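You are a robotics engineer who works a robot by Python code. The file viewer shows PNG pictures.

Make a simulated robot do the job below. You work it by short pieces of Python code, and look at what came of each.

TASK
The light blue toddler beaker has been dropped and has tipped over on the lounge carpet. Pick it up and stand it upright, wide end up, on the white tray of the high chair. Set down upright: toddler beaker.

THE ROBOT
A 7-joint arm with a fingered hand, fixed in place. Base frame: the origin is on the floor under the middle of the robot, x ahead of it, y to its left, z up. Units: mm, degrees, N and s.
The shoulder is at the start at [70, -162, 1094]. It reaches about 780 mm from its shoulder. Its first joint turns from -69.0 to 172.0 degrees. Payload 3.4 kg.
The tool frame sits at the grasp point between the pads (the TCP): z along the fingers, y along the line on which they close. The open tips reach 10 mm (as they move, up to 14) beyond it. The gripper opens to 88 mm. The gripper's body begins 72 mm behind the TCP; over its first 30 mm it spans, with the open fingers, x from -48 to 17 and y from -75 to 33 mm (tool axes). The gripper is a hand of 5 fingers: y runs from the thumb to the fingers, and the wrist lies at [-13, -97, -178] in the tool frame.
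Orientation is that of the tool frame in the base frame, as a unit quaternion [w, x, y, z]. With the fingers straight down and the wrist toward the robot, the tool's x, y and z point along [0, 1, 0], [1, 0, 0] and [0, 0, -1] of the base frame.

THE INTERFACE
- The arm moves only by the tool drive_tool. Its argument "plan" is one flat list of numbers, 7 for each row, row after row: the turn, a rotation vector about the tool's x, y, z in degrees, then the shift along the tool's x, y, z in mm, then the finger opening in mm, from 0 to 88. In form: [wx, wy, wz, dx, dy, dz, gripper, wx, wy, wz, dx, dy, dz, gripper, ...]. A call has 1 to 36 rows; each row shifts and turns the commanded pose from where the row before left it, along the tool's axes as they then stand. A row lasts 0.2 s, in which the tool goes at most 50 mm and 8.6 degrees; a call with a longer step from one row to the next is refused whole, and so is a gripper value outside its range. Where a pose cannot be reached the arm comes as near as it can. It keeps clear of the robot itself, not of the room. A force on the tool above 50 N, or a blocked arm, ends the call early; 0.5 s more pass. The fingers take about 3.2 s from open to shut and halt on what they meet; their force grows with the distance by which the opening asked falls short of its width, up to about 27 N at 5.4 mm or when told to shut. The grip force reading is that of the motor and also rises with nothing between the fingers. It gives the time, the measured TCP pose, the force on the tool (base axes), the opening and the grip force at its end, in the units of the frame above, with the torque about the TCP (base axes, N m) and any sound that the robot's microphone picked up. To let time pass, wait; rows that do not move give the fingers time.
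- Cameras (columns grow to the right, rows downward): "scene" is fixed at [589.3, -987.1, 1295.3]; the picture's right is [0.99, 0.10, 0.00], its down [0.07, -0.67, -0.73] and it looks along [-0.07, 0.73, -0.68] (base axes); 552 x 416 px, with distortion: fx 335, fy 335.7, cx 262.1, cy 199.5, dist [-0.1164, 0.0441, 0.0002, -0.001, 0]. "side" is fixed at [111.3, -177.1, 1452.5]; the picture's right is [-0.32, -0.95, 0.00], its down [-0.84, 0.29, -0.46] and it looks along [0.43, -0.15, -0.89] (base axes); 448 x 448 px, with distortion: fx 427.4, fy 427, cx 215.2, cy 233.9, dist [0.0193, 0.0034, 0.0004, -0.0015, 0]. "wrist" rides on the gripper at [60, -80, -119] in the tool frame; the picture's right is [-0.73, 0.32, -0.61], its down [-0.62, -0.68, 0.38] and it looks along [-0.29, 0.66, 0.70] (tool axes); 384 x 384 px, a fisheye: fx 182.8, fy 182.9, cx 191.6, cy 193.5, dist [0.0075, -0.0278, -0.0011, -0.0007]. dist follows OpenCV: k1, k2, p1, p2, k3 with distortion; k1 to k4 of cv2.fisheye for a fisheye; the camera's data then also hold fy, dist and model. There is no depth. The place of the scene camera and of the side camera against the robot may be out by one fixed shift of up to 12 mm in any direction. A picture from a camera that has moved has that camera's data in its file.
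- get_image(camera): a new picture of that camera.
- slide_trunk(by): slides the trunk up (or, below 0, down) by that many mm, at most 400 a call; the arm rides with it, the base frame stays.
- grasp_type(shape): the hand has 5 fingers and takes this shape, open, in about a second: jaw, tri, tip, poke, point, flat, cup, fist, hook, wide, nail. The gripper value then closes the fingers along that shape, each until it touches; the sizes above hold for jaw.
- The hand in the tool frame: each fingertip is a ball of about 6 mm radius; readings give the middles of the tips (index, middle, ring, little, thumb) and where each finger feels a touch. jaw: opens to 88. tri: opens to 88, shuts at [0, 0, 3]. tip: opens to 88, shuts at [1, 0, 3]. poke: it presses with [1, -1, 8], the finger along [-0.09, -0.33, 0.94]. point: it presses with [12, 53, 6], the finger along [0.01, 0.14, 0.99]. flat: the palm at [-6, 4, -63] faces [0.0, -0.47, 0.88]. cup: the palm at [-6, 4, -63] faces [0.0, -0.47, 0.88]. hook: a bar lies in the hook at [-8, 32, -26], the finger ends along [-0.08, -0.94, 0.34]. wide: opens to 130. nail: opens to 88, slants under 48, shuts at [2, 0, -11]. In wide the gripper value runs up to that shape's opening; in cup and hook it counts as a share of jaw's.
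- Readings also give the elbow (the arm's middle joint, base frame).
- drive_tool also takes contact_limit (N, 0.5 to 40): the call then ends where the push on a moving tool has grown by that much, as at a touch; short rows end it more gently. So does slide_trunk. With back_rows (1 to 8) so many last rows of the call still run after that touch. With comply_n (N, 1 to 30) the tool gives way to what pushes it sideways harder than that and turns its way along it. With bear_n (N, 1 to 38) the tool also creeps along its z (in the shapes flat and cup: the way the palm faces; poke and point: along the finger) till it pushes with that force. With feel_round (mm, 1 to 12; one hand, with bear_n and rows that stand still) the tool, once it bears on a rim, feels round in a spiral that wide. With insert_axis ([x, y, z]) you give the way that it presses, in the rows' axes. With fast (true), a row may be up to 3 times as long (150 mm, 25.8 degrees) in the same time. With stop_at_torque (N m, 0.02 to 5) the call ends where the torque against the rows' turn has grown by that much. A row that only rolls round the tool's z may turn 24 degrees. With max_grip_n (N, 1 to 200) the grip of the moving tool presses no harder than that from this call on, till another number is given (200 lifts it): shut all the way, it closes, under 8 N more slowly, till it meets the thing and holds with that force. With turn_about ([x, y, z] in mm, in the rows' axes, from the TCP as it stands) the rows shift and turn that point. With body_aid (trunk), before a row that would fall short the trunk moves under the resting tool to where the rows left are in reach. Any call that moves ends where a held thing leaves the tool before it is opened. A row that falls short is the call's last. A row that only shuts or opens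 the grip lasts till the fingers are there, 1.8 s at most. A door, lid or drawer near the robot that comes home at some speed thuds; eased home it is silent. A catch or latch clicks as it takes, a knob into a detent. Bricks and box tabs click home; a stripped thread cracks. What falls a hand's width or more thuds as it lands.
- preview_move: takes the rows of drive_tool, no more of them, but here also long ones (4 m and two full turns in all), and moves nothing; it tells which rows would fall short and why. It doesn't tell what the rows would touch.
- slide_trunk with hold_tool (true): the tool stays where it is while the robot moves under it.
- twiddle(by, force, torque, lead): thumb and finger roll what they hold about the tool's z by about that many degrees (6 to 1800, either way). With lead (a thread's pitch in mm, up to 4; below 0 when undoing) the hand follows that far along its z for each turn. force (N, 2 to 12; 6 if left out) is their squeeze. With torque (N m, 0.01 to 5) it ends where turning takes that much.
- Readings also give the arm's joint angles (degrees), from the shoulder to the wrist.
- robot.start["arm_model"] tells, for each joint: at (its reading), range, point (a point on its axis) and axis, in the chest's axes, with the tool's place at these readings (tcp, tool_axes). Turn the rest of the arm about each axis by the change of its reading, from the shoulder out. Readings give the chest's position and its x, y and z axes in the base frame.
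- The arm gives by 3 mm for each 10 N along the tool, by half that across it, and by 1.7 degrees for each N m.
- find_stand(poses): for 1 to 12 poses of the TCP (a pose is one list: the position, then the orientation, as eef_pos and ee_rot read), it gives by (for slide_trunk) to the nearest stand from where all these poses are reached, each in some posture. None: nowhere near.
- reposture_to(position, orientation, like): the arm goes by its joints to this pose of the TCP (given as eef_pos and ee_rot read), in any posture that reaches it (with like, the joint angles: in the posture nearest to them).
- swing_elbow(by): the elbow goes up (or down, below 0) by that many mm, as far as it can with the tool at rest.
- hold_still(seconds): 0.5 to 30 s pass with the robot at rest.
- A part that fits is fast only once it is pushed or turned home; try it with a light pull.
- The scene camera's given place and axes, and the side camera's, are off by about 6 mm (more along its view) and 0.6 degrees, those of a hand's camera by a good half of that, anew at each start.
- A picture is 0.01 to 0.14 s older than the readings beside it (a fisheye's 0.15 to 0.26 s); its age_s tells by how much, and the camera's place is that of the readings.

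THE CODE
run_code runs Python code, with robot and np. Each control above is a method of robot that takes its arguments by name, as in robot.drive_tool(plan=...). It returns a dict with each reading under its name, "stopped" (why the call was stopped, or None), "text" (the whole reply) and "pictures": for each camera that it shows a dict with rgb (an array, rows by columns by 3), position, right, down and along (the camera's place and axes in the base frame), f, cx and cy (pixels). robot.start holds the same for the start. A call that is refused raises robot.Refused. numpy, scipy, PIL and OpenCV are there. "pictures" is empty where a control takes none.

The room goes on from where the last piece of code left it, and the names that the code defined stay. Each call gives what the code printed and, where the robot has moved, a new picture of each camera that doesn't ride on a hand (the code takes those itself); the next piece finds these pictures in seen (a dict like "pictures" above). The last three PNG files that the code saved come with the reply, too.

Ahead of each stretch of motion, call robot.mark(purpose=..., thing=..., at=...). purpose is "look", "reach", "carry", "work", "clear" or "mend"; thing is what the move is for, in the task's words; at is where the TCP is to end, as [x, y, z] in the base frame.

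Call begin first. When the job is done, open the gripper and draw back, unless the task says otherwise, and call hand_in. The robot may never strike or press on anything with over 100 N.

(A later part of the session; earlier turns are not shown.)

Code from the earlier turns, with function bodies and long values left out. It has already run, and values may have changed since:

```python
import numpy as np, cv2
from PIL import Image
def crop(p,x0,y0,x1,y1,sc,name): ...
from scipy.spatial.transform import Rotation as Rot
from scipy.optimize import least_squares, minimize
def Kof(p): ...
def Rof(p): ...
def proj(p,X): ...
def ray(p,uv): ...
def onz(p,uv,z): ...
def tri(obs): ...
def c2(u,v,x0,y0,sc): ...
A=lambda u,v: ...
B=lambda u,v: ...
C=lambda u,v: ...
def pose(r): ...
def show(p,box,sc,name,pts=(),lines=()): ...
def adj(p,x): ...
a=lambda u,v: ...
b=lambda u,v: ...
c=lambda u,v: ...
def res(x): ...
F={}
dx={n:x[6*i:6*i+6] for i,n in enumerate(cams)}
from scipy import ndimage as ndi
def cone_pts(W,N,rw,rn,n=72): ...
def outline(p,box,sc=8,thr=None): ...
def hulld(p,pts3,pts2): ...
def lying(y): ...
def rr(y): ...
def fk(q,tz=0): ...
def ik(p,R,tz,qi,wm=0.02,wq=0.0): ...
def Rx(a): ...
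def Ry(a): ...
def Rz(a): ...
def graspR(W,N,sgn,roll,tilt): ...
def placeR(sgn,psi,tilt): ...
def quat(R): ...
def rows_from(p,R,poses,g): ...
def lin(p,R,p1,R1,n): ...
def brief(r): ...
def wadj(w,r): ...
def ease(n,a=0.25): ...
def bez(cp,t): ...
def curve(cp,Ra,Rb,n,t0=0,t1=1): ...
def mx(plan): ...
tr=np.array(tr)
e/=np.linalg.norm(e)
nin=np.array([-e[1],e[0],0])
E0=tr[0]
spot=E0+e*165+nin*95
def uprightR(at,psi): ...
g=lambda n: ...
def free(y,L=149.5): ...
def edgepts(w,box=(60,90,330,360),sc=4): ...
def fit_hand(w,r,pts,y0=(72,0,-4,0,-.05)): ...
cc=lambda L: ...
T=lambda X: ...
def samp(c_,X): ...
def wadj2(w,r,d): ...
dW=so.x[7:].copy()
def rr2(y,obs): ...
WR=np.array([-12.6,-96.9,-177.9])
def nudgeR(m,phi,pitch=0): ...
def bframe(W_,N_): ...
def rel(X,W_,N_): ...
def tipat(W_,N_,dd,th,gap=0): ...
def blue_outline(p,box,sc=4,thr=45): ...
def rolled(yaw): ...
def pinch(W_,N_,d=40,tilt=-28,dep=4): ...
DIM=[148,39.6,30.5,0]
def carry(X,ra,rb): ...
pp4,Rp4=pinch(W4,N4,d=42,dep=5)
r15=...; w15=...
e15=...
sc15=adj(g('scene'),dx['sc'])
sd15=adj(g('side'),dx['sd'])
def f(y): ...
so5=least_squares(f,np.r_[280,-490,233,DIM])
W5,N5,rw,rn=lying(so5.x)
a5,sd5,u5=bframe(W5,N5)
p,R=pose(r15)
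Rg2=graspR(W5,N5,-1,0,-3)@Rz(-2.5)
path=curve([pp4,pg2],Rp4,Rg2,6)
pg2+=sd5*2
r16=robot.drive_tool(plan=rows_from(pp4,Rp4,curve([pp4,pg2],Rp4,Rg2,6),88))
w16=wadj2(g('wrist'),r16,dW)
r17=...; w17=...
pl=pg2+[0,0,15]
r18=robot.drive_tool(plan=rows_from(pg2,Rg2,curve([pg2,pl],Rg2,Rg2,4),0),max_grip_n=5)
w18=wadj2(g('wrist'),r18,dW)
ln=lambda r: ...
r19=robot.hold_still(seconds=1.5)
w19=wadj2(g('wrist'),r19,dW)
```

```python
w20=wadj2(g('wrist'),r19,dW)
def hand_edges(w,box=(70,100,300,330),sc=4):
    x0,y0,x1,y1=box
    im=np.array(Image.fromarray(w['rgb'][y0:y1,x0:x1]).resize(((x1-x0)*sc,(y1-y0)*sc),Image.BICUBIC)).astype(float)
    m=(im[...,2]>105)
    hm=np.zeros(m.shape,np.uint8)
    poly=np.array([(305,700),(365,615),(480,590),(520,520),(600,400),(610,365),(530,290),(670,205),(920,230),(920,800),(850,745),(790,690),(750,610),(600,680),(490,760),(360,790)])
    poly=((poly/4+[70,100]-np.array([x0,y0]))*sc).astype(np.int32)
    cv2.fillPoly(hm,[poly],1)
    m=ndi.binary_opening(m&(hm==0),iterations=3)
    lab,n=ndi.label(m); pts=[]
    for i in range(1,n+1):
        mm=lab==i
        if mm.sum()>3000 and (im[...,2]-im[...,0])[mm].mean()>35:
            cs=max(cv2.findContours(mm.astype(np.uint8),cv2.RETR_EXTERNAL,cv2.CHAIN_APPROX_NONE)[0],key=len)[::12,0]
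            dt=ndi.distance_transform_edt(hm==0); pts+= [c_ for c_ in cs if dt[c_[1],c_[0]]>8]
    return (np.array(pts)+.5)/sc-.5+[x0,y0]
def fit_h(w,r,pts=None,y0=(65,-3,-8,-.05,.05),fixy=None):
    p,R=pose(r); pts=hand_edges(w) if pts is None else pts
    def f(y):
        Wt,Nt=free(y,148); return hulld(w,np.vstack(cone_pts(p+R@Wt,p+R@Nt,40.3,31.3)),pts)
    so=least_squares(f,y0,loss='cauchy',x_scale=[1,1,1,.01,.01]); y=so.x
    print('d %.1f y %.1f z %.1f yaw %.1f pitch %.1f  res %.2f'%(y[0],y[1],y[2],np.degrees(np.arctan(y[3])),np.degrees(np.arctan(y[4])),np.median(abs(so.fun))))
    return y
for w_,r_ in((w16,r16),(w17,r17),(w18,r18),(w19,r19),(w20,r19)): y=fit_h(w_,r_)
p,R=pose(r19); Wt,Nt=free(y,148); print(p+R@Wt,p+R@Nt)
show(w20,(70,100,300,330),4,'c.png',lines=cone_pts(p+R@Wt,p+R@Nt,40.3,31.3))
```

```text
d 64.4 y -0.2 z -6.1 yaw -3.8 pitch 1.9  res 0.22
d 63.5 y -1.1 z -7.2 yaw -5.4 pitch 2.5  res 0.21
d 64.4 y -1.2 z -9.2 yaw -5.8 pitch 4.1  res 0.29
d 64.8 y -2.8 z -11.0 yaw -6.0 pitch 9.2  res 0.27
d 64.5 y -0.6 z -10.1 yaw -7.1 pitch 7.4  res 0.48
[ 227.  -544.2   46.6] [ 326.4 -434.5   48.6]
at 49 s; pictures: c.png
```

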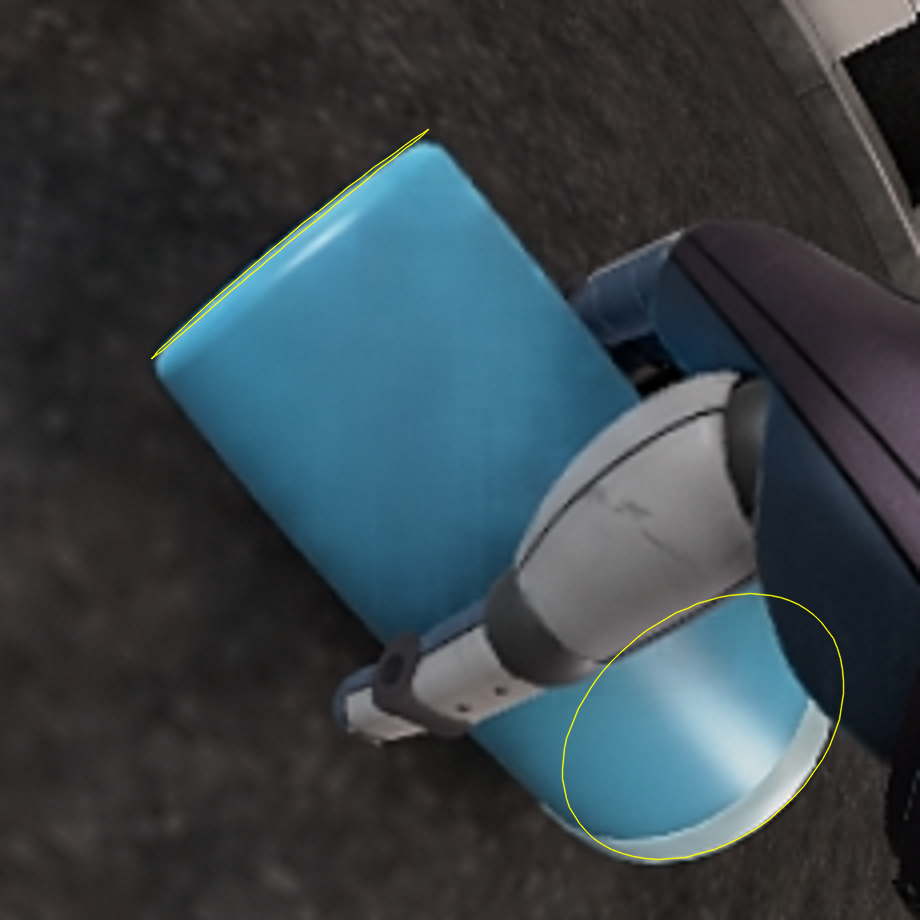

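```python
pl2=pl+[0,0,14]
r21=robot.drive_tool(plan=rows_from(pl,Rg2,curve([pl,pl2],Rg2,Rg2,3),0),max_grip_n=5)
def short(r): print({k:r.get(k) for k in('clock','stopped','eef_pos','mean force','grip_width','grasp_force','fingertips','touch')})
short(r21); w21=wadj2(g('wrist'),r21,dW); y=fit_h(w21,r21,y0=y)
r22=robot.hold_still(seconds=1.5); short(r22); w22=wadj2(g('wrist'),r22,dW); y=fit_h(w22,r22,y0=y)
show(w21,(70,100,300,330),4,'b.png',lines=ln(r21)); show(w22,(70,100,300,330),4,'c.png',lines=ln(r22))
```

```text
{'clock': 49.5, 'stopped': None, 'eef_pos': [282.8, -484.0, 52.9], 'mean force': None, 'grip_width': 71.7, 'grasp_force': 4.9, 'fingertips': [[4.3, 42.6, 4.2], [-9.1, 34.4, 2.9], [-23.2, 35.0, -0.6], [-35.2, 36.6, -11.0], [1.5, -45.9, 2.1]], 'touch': [None, [-9.3, 30.2, 1.3], [-23.2, 30.6, -0.4], [-36.3, 30.3, -14.6], [1.0, -36.7, -19.8]]}
d 64.8 y -1.1 z -9.5 yaw -7.5 pitch 8.1  res 0.34
{'clock': 51.0, 'stopped': None, 'eef_pos': [282.9, -484.1, 52.8], 'mean force': [-0.12, -0.04, -0.5], 'grip_width': 72.1, 'grasp_force': 5.1, 'fingertips': [[4.3, 42.6, 4.2], [-9.2, 33.9, 3.8], [-23.2, 35.0, -0.6], [-36.8, 36.9, -11.6], [1.1, -46.1, 1.7]], 'touch': [None, [-9.1, 29.5, 1.6], [-22.5, 30.5, 0.1], None, [0.8, -36.0, -19.7]]}
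d 64.8 y -1.7 z -9.4 yaw -6.5 pitch 7.4  res 0.21
at 51 s; pictures: scene, side, b.png, c.png
```

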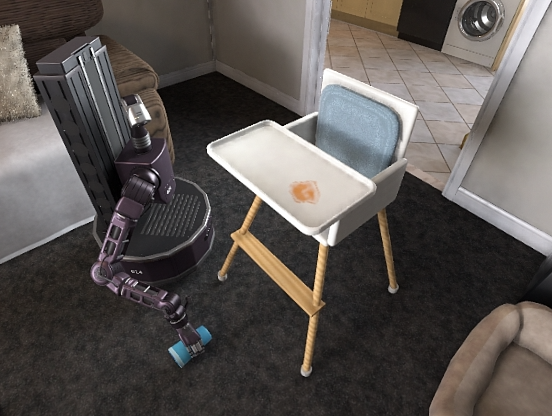

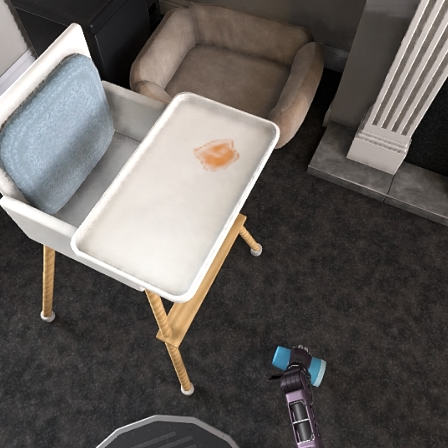

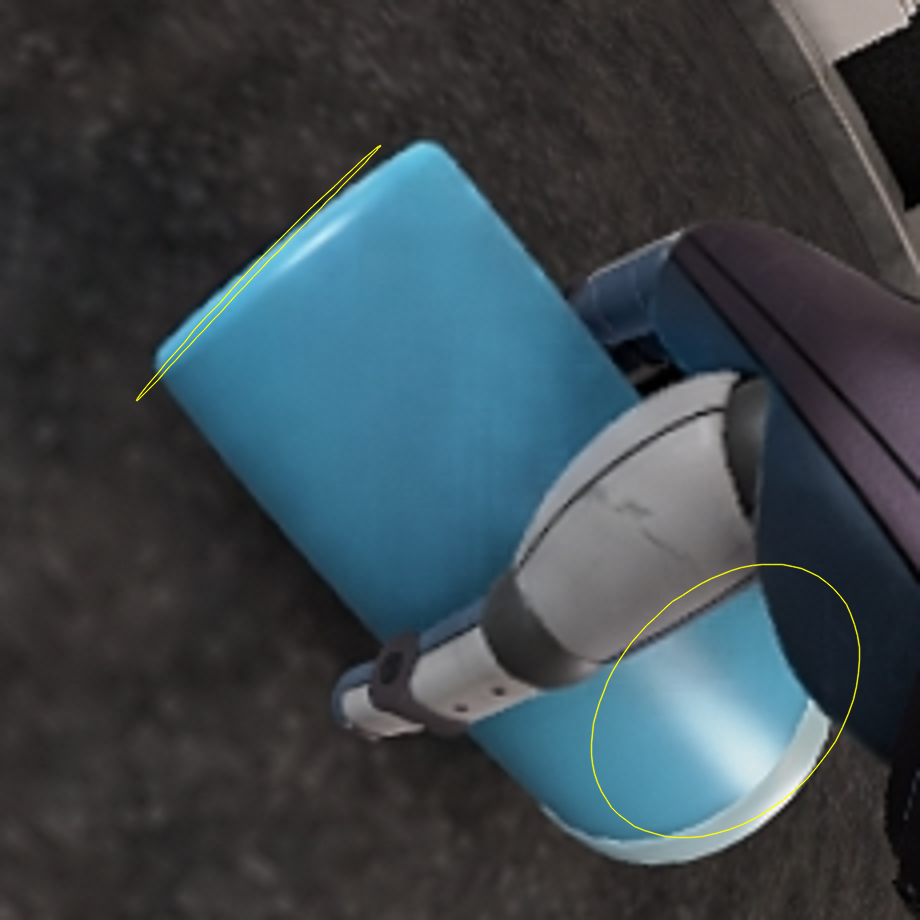

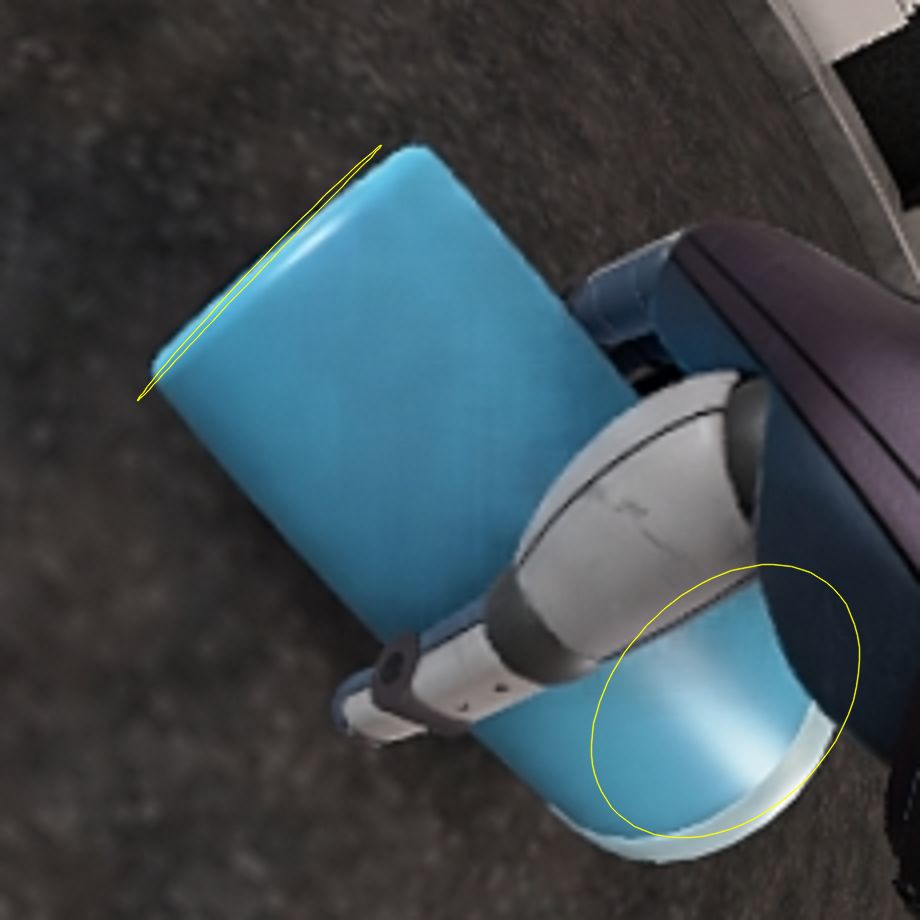

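```python
at=np.array([-1,y[3],y[4]])
mid=np.array([390,-470,200.]); Rm=uprightR(at,-45)
print(np.degrees(Rot.from_matrix(Rg2.T@Rm).magnitude()))
cp=[pl2,pl2+[10,0,75],mid-[30,5,35],mid]
rv=Rot.from_matrix(Rg2.T@Rm).as_rotvec()
posef=lambda t:(bez(cp,t),Rg2@Rot.from_rotvec(rv*t).as_matrix())
pa1=[posef(t*.5) for t in ease(13)]; pa2=[posef(.5+t*.5) for t in ease(13)]
Wt,Nt=free(y,148); bp=np.vstack(cone_pts(Wt,Nt,40.3,31.3))
for a1,b1 in (pa1+pa2)[1::3]: print(a1,(bp@b1.T+a1)[:,2].min().round(),(a1+b1@[85,-89,-129])[2].round(),(a1+b1@WR)[2].round())
dz=670; pp=spot+[0,0,65-dz]; Rp=uprightR(at,-15)
print(robot.preview_move(plan=rows_from(pl2,Rg2,pa1+pa2+curve([mid,np.r_[pp[:2],mid[2]],pp],Rm,Rp,10),0))['text'])
plan=rows_from(pl2,Rg2,pa1,0); print(mx(plan))
pv=robot.preview_move(plan=rows_from(pl2,Rg2,pa1+pa2,0))
if 'every row' in pv['text']:
    robot.mark(purpose='carry',thing='toddler beaker',at=[float(v) for v in spot+[0,0,66]])
    r23=robot.drive_tool(plan=plan,max_grip_n=5); short(r23); w23=wadj2(g('wrist'),r23,dW); y=fit_h(w23,r23,y0=y)
    show(w23,(70,100,300,330),4,'c.png',lines=ln(r23))
```

```text
118.50371161701138
[ 285.5 -483.8   61.1] 33.0 171.0 235.0
[ 294.2 -483.1   89.2] 53.0 164.0 243.0
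[ 308.3 -481.5  114.8] 66.0 149.0 242.0
[ 324.8 -479.4  136.1] 77.0 133.0 234.0
[ 331.1 -478.6  142.9] 81.0 127.0 230.0
[ 346.4 -476.5  158.2] 91.0 116.0 221.0
[ 365.3 -473.8  175.6] 105.0 106.0 210.0
[ 382.3 -471.3  191.6] 123.0 106.0 202.0
[ 390. -470.  200.] 134.0 110.0 201.0
every row is in reach
fingertips at the last pose, as now bent (base frame): [[560.0, -227.0, 120.0], [556.0, -232.0, 135.0], [551.0, -228.0, 148.0], [540.0, -222.0, 159.0], [534.0, -310.0, 134.0]]
(np.float64(5.781120068737646), np.float64(10.339188584762217))
{'clock': 54.1, 'stopped': None, 'eef_pos': [328.9, -478.7, 141.8], 'mean force': None, 'grip_width': 71.7, 'grasp_force': 5.0, 'fingertips': [[4.3, 42.6, 4.2], [-9.2, 33.9, 3.8], [-23.2, 35.0, -0.6], [-35.4, 35.6, -10.7], [0.6, -44.2, 2.7]], 'touch': [None, [-8.6, 29.7, 1.5], [-24.1, 31.1, -1.0], None, [1.0, -36.6, -19.4]]}
d 57.2 y -20.3 z -35.8 yaw -18.1 pitch -3.4  res 3.05
at 54 s; pictures: scene, side, c.png
```

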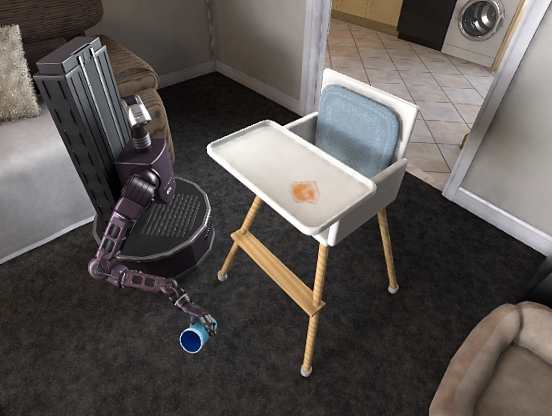

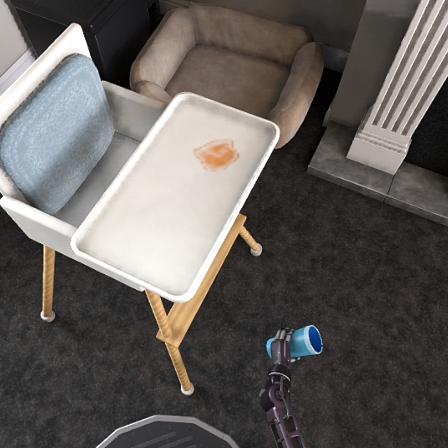

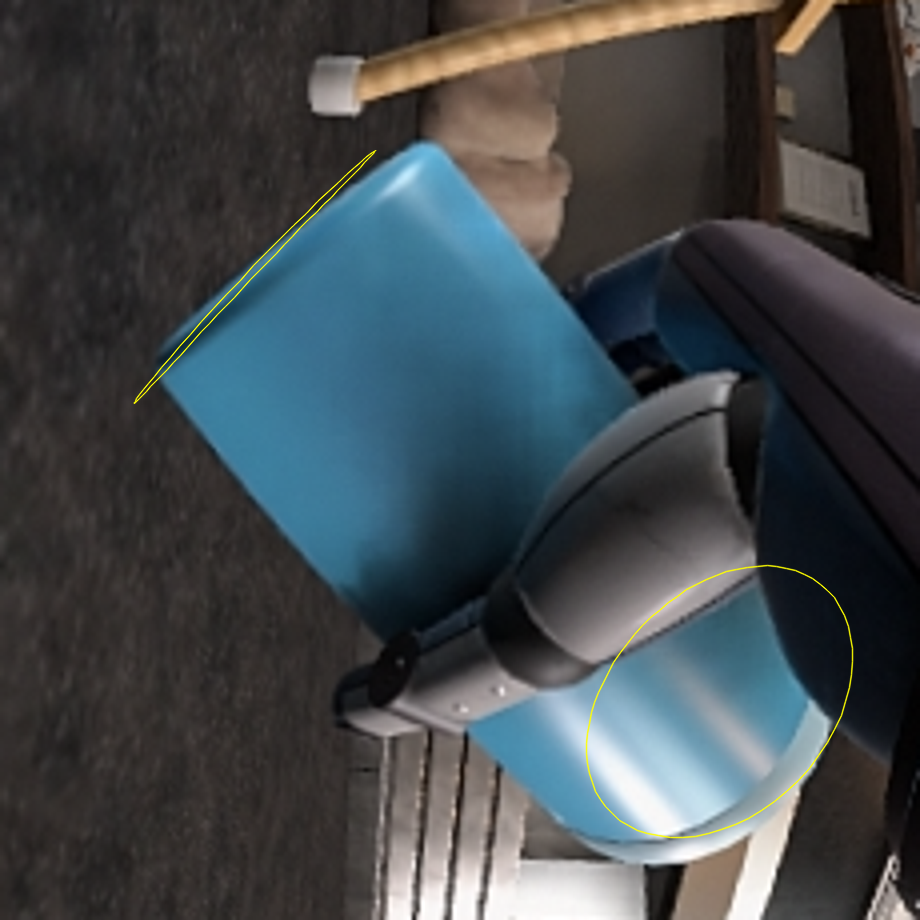

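```python
y=np.array([64.8,-1.3,-9.5,np.tan(np.radians(-7)),np.tan(np.radians(8))])
def lh(r,y):
    p,R=pose(r); Wt,Nt=free(y,148); return cone_pts(p+R@Wt,p+R@Nt,40.3,31.3)
robot.mark(purpose='carry',thing='toddler beaker',at=[float(v) for v in spot+[0,0,66]])
r24=robot.drive_tool(plan=rows_from(*pa1[-1],pa2,0),max_grip_n=5); brief(r24); w24=wadj2(g('wrist'),r24,dW)
show(w24,(70,100,300,330),4,'c.png',lines=lh(r24,y))
p,R=pose(r24); print('clear of tray edge',((np.vstack(lh(r24,y))-E0)@nin).max(),((np.array([[0,58,-20],[-20,55,-40],[85,-70,-115],[-13,-50,-200]])@R.T+p-E0)@nin))
```

```text
clock: 57.5
eef_pos: [389.5, -469.3, 200.8]
ee_rot: [0.675, 0.217, 0.627, -0.324]
wrist_force: [-0.2, 0.2, 0.0]
wrist_torque: [0.0, -0.04, 0.03]
grip_width: 71.7
grasp_force: 5.2
shape: jaw
fingertips: [[4.3, 42.6, 4.2], [-9.3, 33.8, 3.1], [-23.2, 35.0, -0.6], [-35.4, 35.6, -10.7], [0.6, -44.2, 2.7]]
touch: [[6.7, 32.5, -21.8], [-9.9, 29.8, 1.4], [-22.8, 31.5, -0.3], [-36.8, 29.5, -15.1], [0.2, -35.3, -19.5]]
joint angles: [-37.3, 47.5, 8.2, 98.3, -113.9, -28.5, 63.9]
elbow: [-31.1, -391.2, 333.2]
joints allow a turn about the tool's z of: [90.0, -10.0]
trunk travel left (down, up): [0.0, 940.0]
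chest position: [0.7, -1.6, 512.3]
chest axes: [[1.0, 0.0, 0.0005], [0.0, 1.0, 0.0023], [-0.0005, -0.0023, 1.0]]
clear of tray edge -121.48215768168673 [-102.3 -103.1 -239.6 -209. ]
at 57 s; pictures: scene, side, c.png
```

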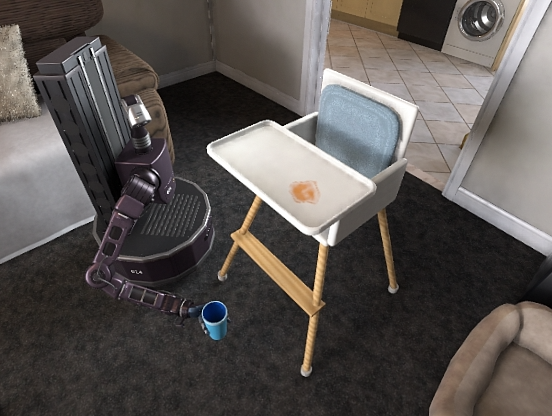

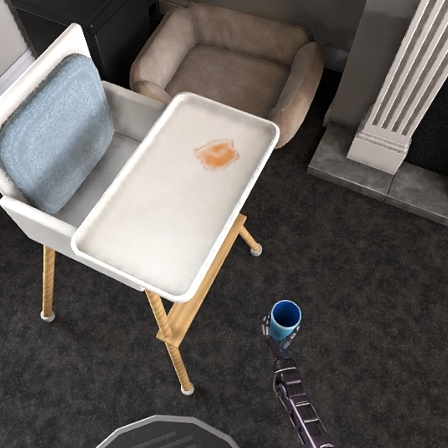

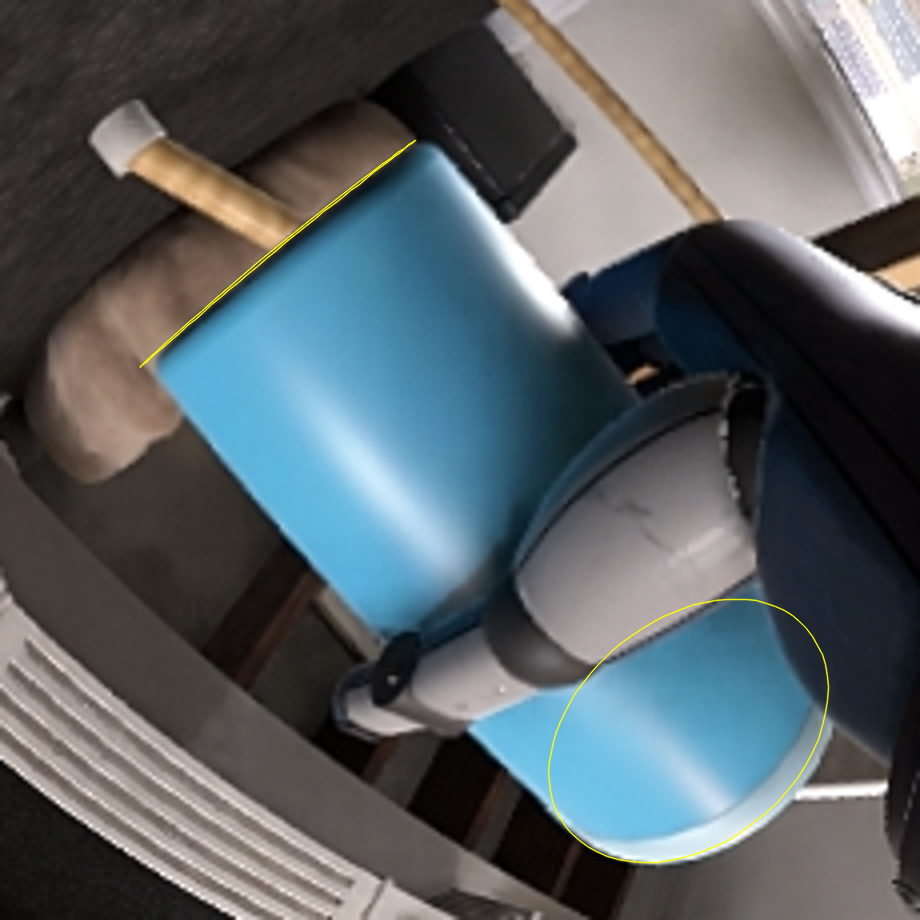

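```python
robot.mark(purpose='carry',thing='toddler beaker',at=[float(v) for v in spot+[0,0,66]])
r25=robot.slide_trunk(by=400); short(r25)
if r25['stopped'] is None and r25['grasp_force']>3:
    r26=robot.slide_trunk(by=260); brief(r26)
    w26=wadj2(g('wrist'),r26,dW); sc26=adj(g('scene'),dx['sc']); sd26=adj(g('side'),dx['sd'])
    show(w26,(0,0,384,384),3,'c.png',lines=list(lh(r26,y))+[np.linspace(tr[0],tr[-1],20)],pts=[spot,F['stain']])
    for c_,nm in((sc26,'a.png'),(sd26,'b.png')):
        u,v=proj(c_,r26['eef_pos'])[0].astype(int); show(c_,(u-55,v-55,u+55,v+55),8,nm,lines=lh(r26,y))
```

```text
{'clock': 62.8, 'stopped': None, 'eef_pos': [388.9, -471.1, 599.6], 'mean force': None, 'grip_width': 71.6, 'grasp_force': 4.5, 'fingertips': [[5.2, 41.0, 4.3], [-9.4, 34.0, 3.7], [-23.2, 35.0, -0.6], [-35.4, 35.6, -10.7], [0.6, -44.2, 2.7]], 'touch': [[6.8, 32.6, -21.1], [-9.2, 30.7, 0.5], [-23.0, 31.6, 0.1], [-36.9, 29.8, -15.0], [1.4, -35.7, -20.3]]}
clock: 66.3
eef_pos: [388.4, -471.0, 857.9]
ee_rot: [0.675, 0.217, 0.627, -0.324]
wrist_force: [-0.4, 0.4, 0.0]
wrist_torque: [0.0, 0.01, 0.02]
grip_width: 71.3
grasp_force: 5.1
shape: jaw
fingertips: [[4.0, 41.2, 4.3], [-9.4, 34.0, 3.7], [-23.2, 35.0, -0.6], [-35.8, 36.0, -10.1], [0.6, -44.2, 2.7]]
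touch: [-, [-8.6, 29.8, 0.9], [-22.5, 31.3, 0.1], [-35.4, 30.2, -15.1], [0.9, -35.7, -19.9]]
joint angles: [-37.0, 47.2, 8.0, 98.0, -114.4, -28.6, 64.2]
elbow: [-30.5, -388.7, 991.5]
trunk travel left (down, up): [-660.0, 280.0]
chest position: [-0.9, -1.9, 1173.3]
chest axes: [[1.0, 0.0, 0.0005], [0.0, 1.0, 0.0021], [-0.0005, -0.0021, 1.0]]
at 66 s; pictures: scene, side, c.png, a.png, b.png
```

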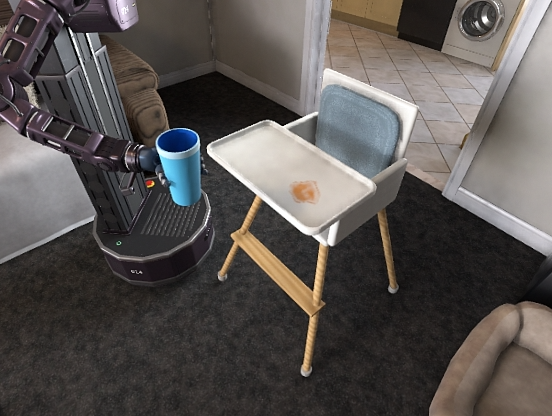

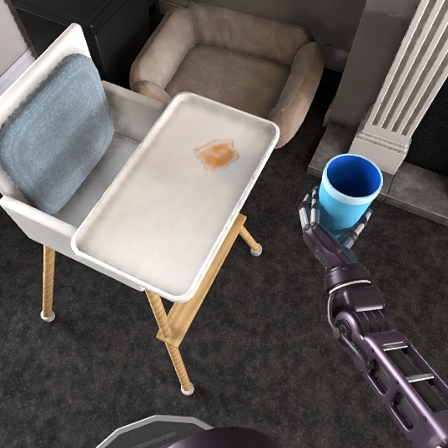

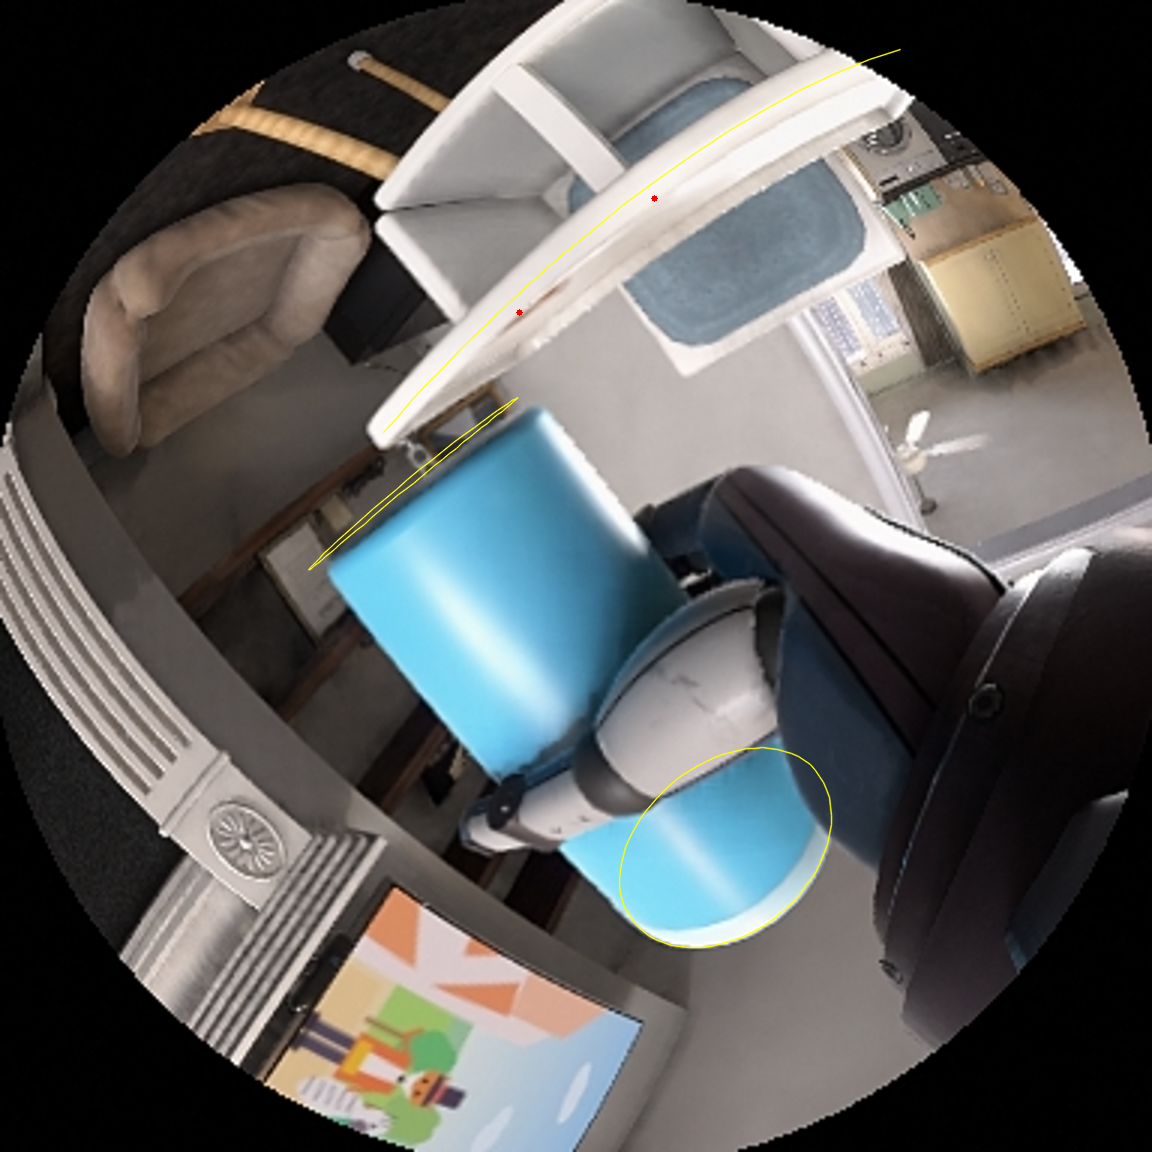

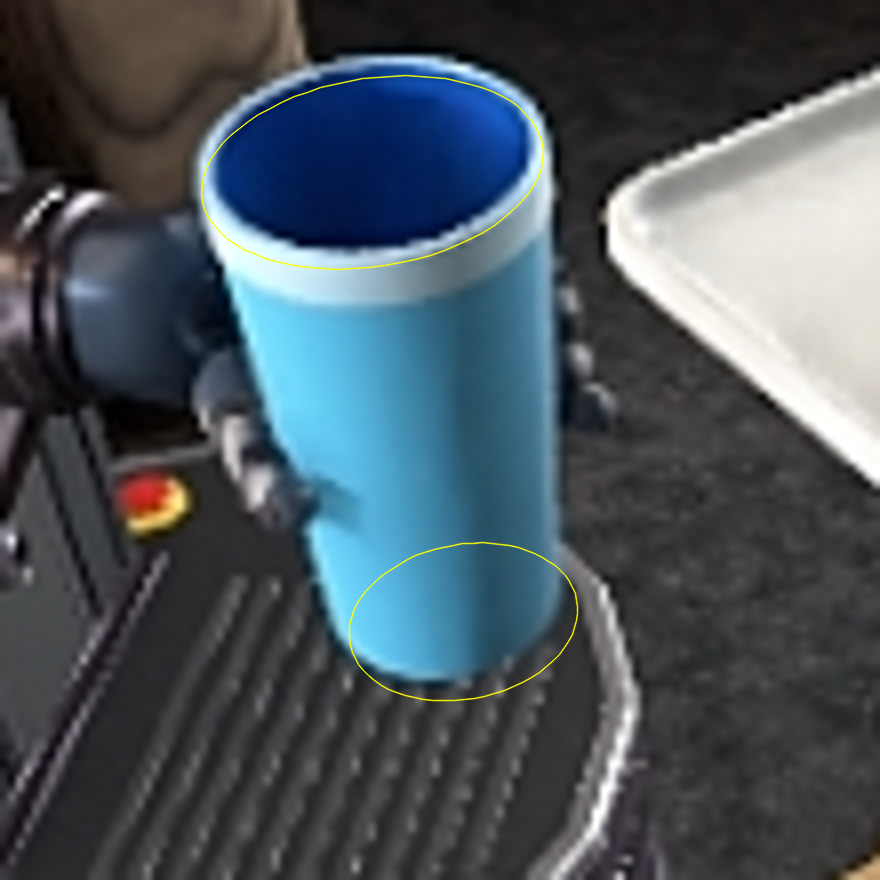

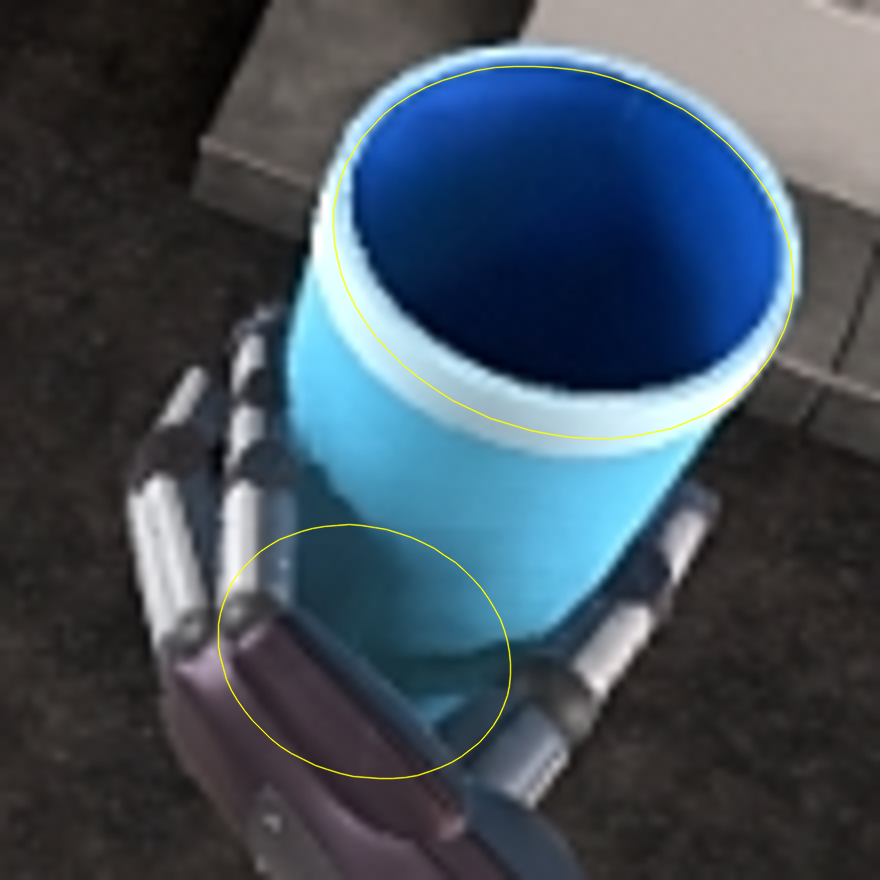

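```python
p,R=pose(r26)
def boxof(c_,r): u,v=proj(c_,r['eef_pos'])[0].astype(int); return u-55,v-55
bx=boxof(sc26,r26); eS=np.array([c2(u,v,*bx,8) for u,v in[(196,175),(225,112),(300,68),(400,54),(500,80),(550,145),(556,230),(557,330),(559,450),(560,540),(550,620),(500,662),(430,680),(365,662),(328,612),(312,550),(255,360),(228,280)]])
bx=boxof(sd26,r26); eD=np.array([c2(u,v,*bx,8) for u,v in[(335,150),(400,75),(520,43),(650,72),(750,148),(801,255),(775,345),(715,425),(640,530),(570,615),(312,235),(298,310),(287,370)]])
rimD=np.array([c2(u,v,*bx,8) for u,v in[(352,200),(410,92),(520,65),(650,92),(740,160),(783,260),(720,362),(600,393),(480,365),(390,290)]])
eW=np.array([c2(u,v,0,0,3) for u,v in[(330,580),(400,665),(480,760),(570,860),(640,930),(700,947),(770,915),(822,850),(552,418),(600,478),(675,580),(380,520),(440,470),(500,427)]])
def f(yy):
    Wt,Nt=free(yy[:5],yy[11]); cs=cone_pts(p+R@Wt,p+R@Nt,yy[12],yy[13]); pts=np.vstack(cs)
    ri=cone_pts(p+R@Wt,p+R@Nt,yy[14],30)[0]
    return np.r_[hulld(sc26,pts+yy[5:8],eS),hulld(sd26,pts+yy[8:11],eD),hulld(sd26,ri+yy[8:11],rimD),hulld(w26,pts,eW),yy[5:11]/4,(yy[11]-149)/2,(yy[12]-41),(yy[13]-31)]
so6=least_squares(f,np.r_[y,np.zeros(6),149,41,31,38],x_scale=[1,1,1,.01,.01]+[1]*10); yy=so6.x
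print(yy,np.degrees(np.arctan(yy[3:5])),np.std(so6.fun))
at=np.array([-1,yy[3],yy[4]]); at/=np.linalg.norm(at); print('axis world x100',R@at*100)
hp={'cam':[64,-89,-129],'camfront':[72,-68,-112],'brk':[40,-75,-135],'ring':[25,-60,-125],'thb':[20,-50,-80],'ix':[14,40,-20],'wr':list(WR)}
for psi in(-25,-15,-5):
    Rp=uprightR(at,psi); Wt,Nt=free(yy[:5],yy[11])
    spot=E0+e*165+nin*88; spot[2]=738; pp=spot-Rp@Nt
    print(psi,pp,{k:(round((pp+Rp@np.array(v)-E0)@nin),round((pp+Rp@np.array(v))[2])) for k,v in hp.items()})
show(w26,(110,20,260,170),6,'c.png',lines=[np.linspace(tr[0],tr[-1],20)+[0,0,dz_] for dz_ in(-20,0,10)],pts=[F['stain']])
```

```text
[ 61.3  -0.3 -10.   -0.1   0.2  -2.6   0.7   2.5  -0.5  -0.2  -0.8 146.9
  41.5  31.7  37.6] [-6.5 11.3] 0.46110779404664526
axis world x100 [ 5.5 -5.3 99.7]
-25 [ 549.6 -273.6  801.2] {'cam': (-38, 723), 'camfront': (-13, 717), 'brk': (-26, 744), 'ring': (-8, 759), 'thb': (17, 772), 'ix': (122, 779), 'wr': (-60, 789)}
-15 [ 550.1 -272.   801.2] {'cam': (-48, 723), 'camfront': (-21, 717), 'brk': (-39, 744), 'ring': (-21, 759), 'thb': (10, 772), 'ix': (118, 779), 'wr': (-79, 789)}
-5 [ 550.3 -270.3  801.2] {'cam': (-53, 723), 'camfront': (-26, 717), 'brk': (-47, 744), 'ring': (-30, 759), 'thb': (6, 772), 'ix': (113, 779), 'wr': (-94, 789)}
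at 66 s; pictures: c.png
```

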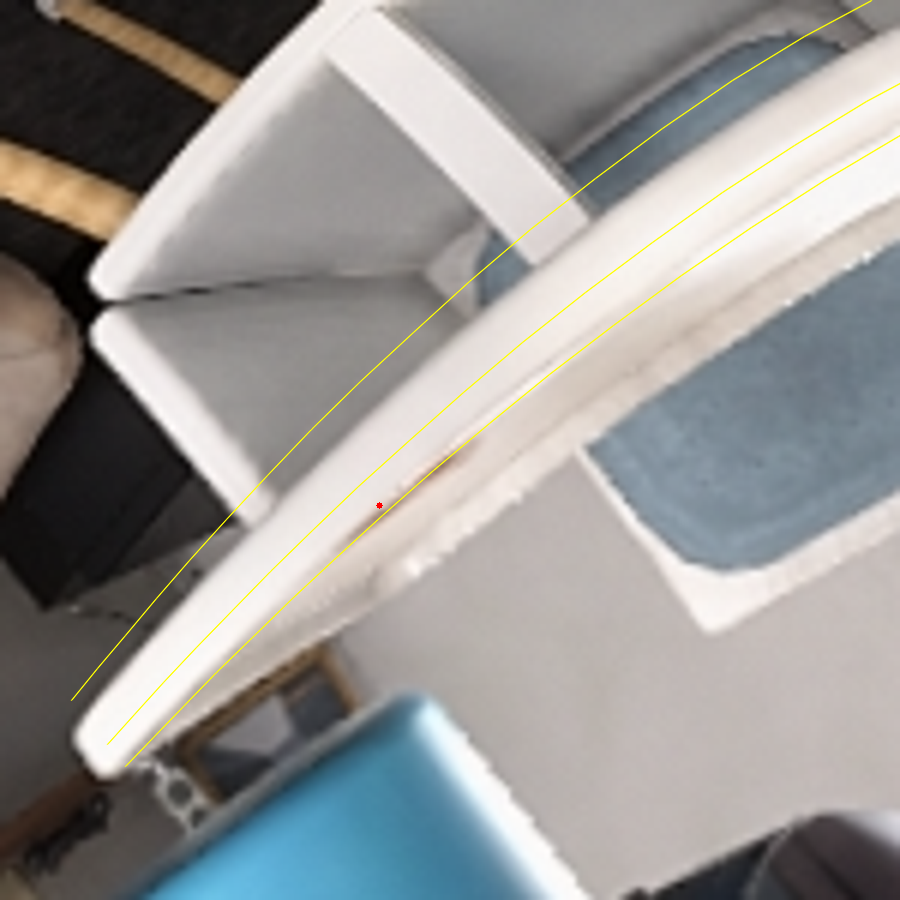

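```python
yh=yy[:5].copy(); yh[4]=np.tan(np.radians(10.7)); at=np.array([-1,yh[3],yh[4]]); at/=np.linalg.norm(at)
Rp=uprightR(at,-3); Wt,Nt=free(yh,147)
spot=E0+e*170+nin*82; spot[2]=738; pp=spot-Rp@Nt; hov=pp+[0,0,18]
top=np.r_[pp[:2],p[2]]
path=curve([p,(p+top)/2+[0,0,5],top+[0,0,5],hov],R,Rp,15,0,.9)
bp=cone_pts(Wt,Nt,41.5,31.5)[1]
for a1,b1 in path: 
    X=bp@b1.T+a1; cf=a1+b1@np.array(hp['camfront']); print(((X-E0)@nin).min().round(),((X-E0)@nin).max().round(),X[:,2].min().round(),'cam',((cf-E0)@nin).round(),cf[2].round())
plan=rows_from(p,R,path,0); print(mx(plan))
back=pp-np.r_[Rp[:2,2],0]*110+[0,0,25]
pv=robot.preview_move(plan=rows_from(p,R,path+lin(hov,Rp,pp-[0,0,8],Rp,2)+lin(pp,Rp,back,Rp,4),0)); print(pv['text'])
if 'every row' in pv['text']:
    robot.mark(purpose='carry',thing='toddler beaker',at=[float(v) for v in pp])
    r27=robot.drive_tool(plan=plan,max_grip_n=5); brief(r27)
    w27=wadj2(g('wrist'),r27,dW); sc27=adj(g('scene'),dx['sc']); sd27=adj(g('side'),dx['sd'])
    def lh(r,y):
        p,R=pose(r); Wt,Nt=free(y,147); return cone_pts(p+R@Wt,p+R@Nt,41.5,31.5)
    show(w27,(50,80,300,330),4,'c.png',lines=lh(r27,yh))
    for c_,nm in((sc27,'a.png'),(sd27,'b.png')):
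        u,v=boxof(c_,r27); show(c_,(u,v,u+110,v+110),8,nm,lines=lh(r27,yh))
```

```text
-187.0 -124.0 794.0 cam -233.0 781.0
-172.0 -109.0 794.0 cam -221.0 781.0
-149.0 -86.0 795.0 cam -202.0 782.0
-120.0 -57.0 796.0 cam -178.0 781.0
-91.0 -28.0 796.0 cam -154.0 781.0
-63.0 -0.0 795.0 cam -130.0 779.0
-37.0 26.0 794.0 cam -109.0 777.0
-14.0 49.0 792.0 cam -89.0 774.0
6.0 69.0 788.0 cam -72.0 770.0
23.0 86.0 784.0 cam -57.0 765.0
36.0 99.0 777.0 cam -46.0 758.0
45.0 108.0 770.0 cam -38.0 750.0
49.0 112.0 763.0 cam -35.0 743.0
50.0 113.0 758.0 cam -33.0 738.0
51.0 113.0 756.0 cam -33.0 736.0
(np.float64(3.977609502752126), np.float64(30.24944759685907))
every row is in reach
fingertips at the last pose, as now bent (base frame): [[450.0, -232.0, 820.0], [447.0, -238.0, 833.0], [440.0, -235.0, 846.0], [428.0, -232.0, 857.0], [443.0, -317.0, 833.0]]
clock: 70.1
eef_pos: [549.4, -277.2, 820.0]
ee_rot: [0.768, -0.023, 0.637, -0.064]
wrist_force: [0.2, -0.9, 0.3]
wrist_torque: [0.0, 0.0, -0.01]
grip_width: 71.3
grasp_force: 5.0
shape: jaw
fingertips: [[4.8, 40.7, 4.4], [-9.4, 34.0, 3.7], [-23.2, 35.0, -0.6], [-36.0, 35.7, -10.9], [0.6, -44.2, 2.7]]
touch: [-, [-8.9, 30.8, 1.3], [-23.5, 31.1, -0.6], [-37.6, 29.3, -15.1], [1.6, -36.2, -19.4]]
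joint angles: [24.2, 51.1, -61.4, 66.5, -144.6, -46.7, 99.3]
elbow: [171.3, -386.6, 982.9]
joints allow a turn about the tool's z of: [40.0, -70.0]
trunk travel left (down, up): [-660.0, 280.0]
chest position: [0.4, -3.0, 1174.5]
chest axes: [[1.0, 0.0, -0.0004], [0.0, 1.0, 0.0022], [0.0004, -0.0022, 1.0]]
at 70 s; pictures: scene, side, c.png, a.png, b.png
```

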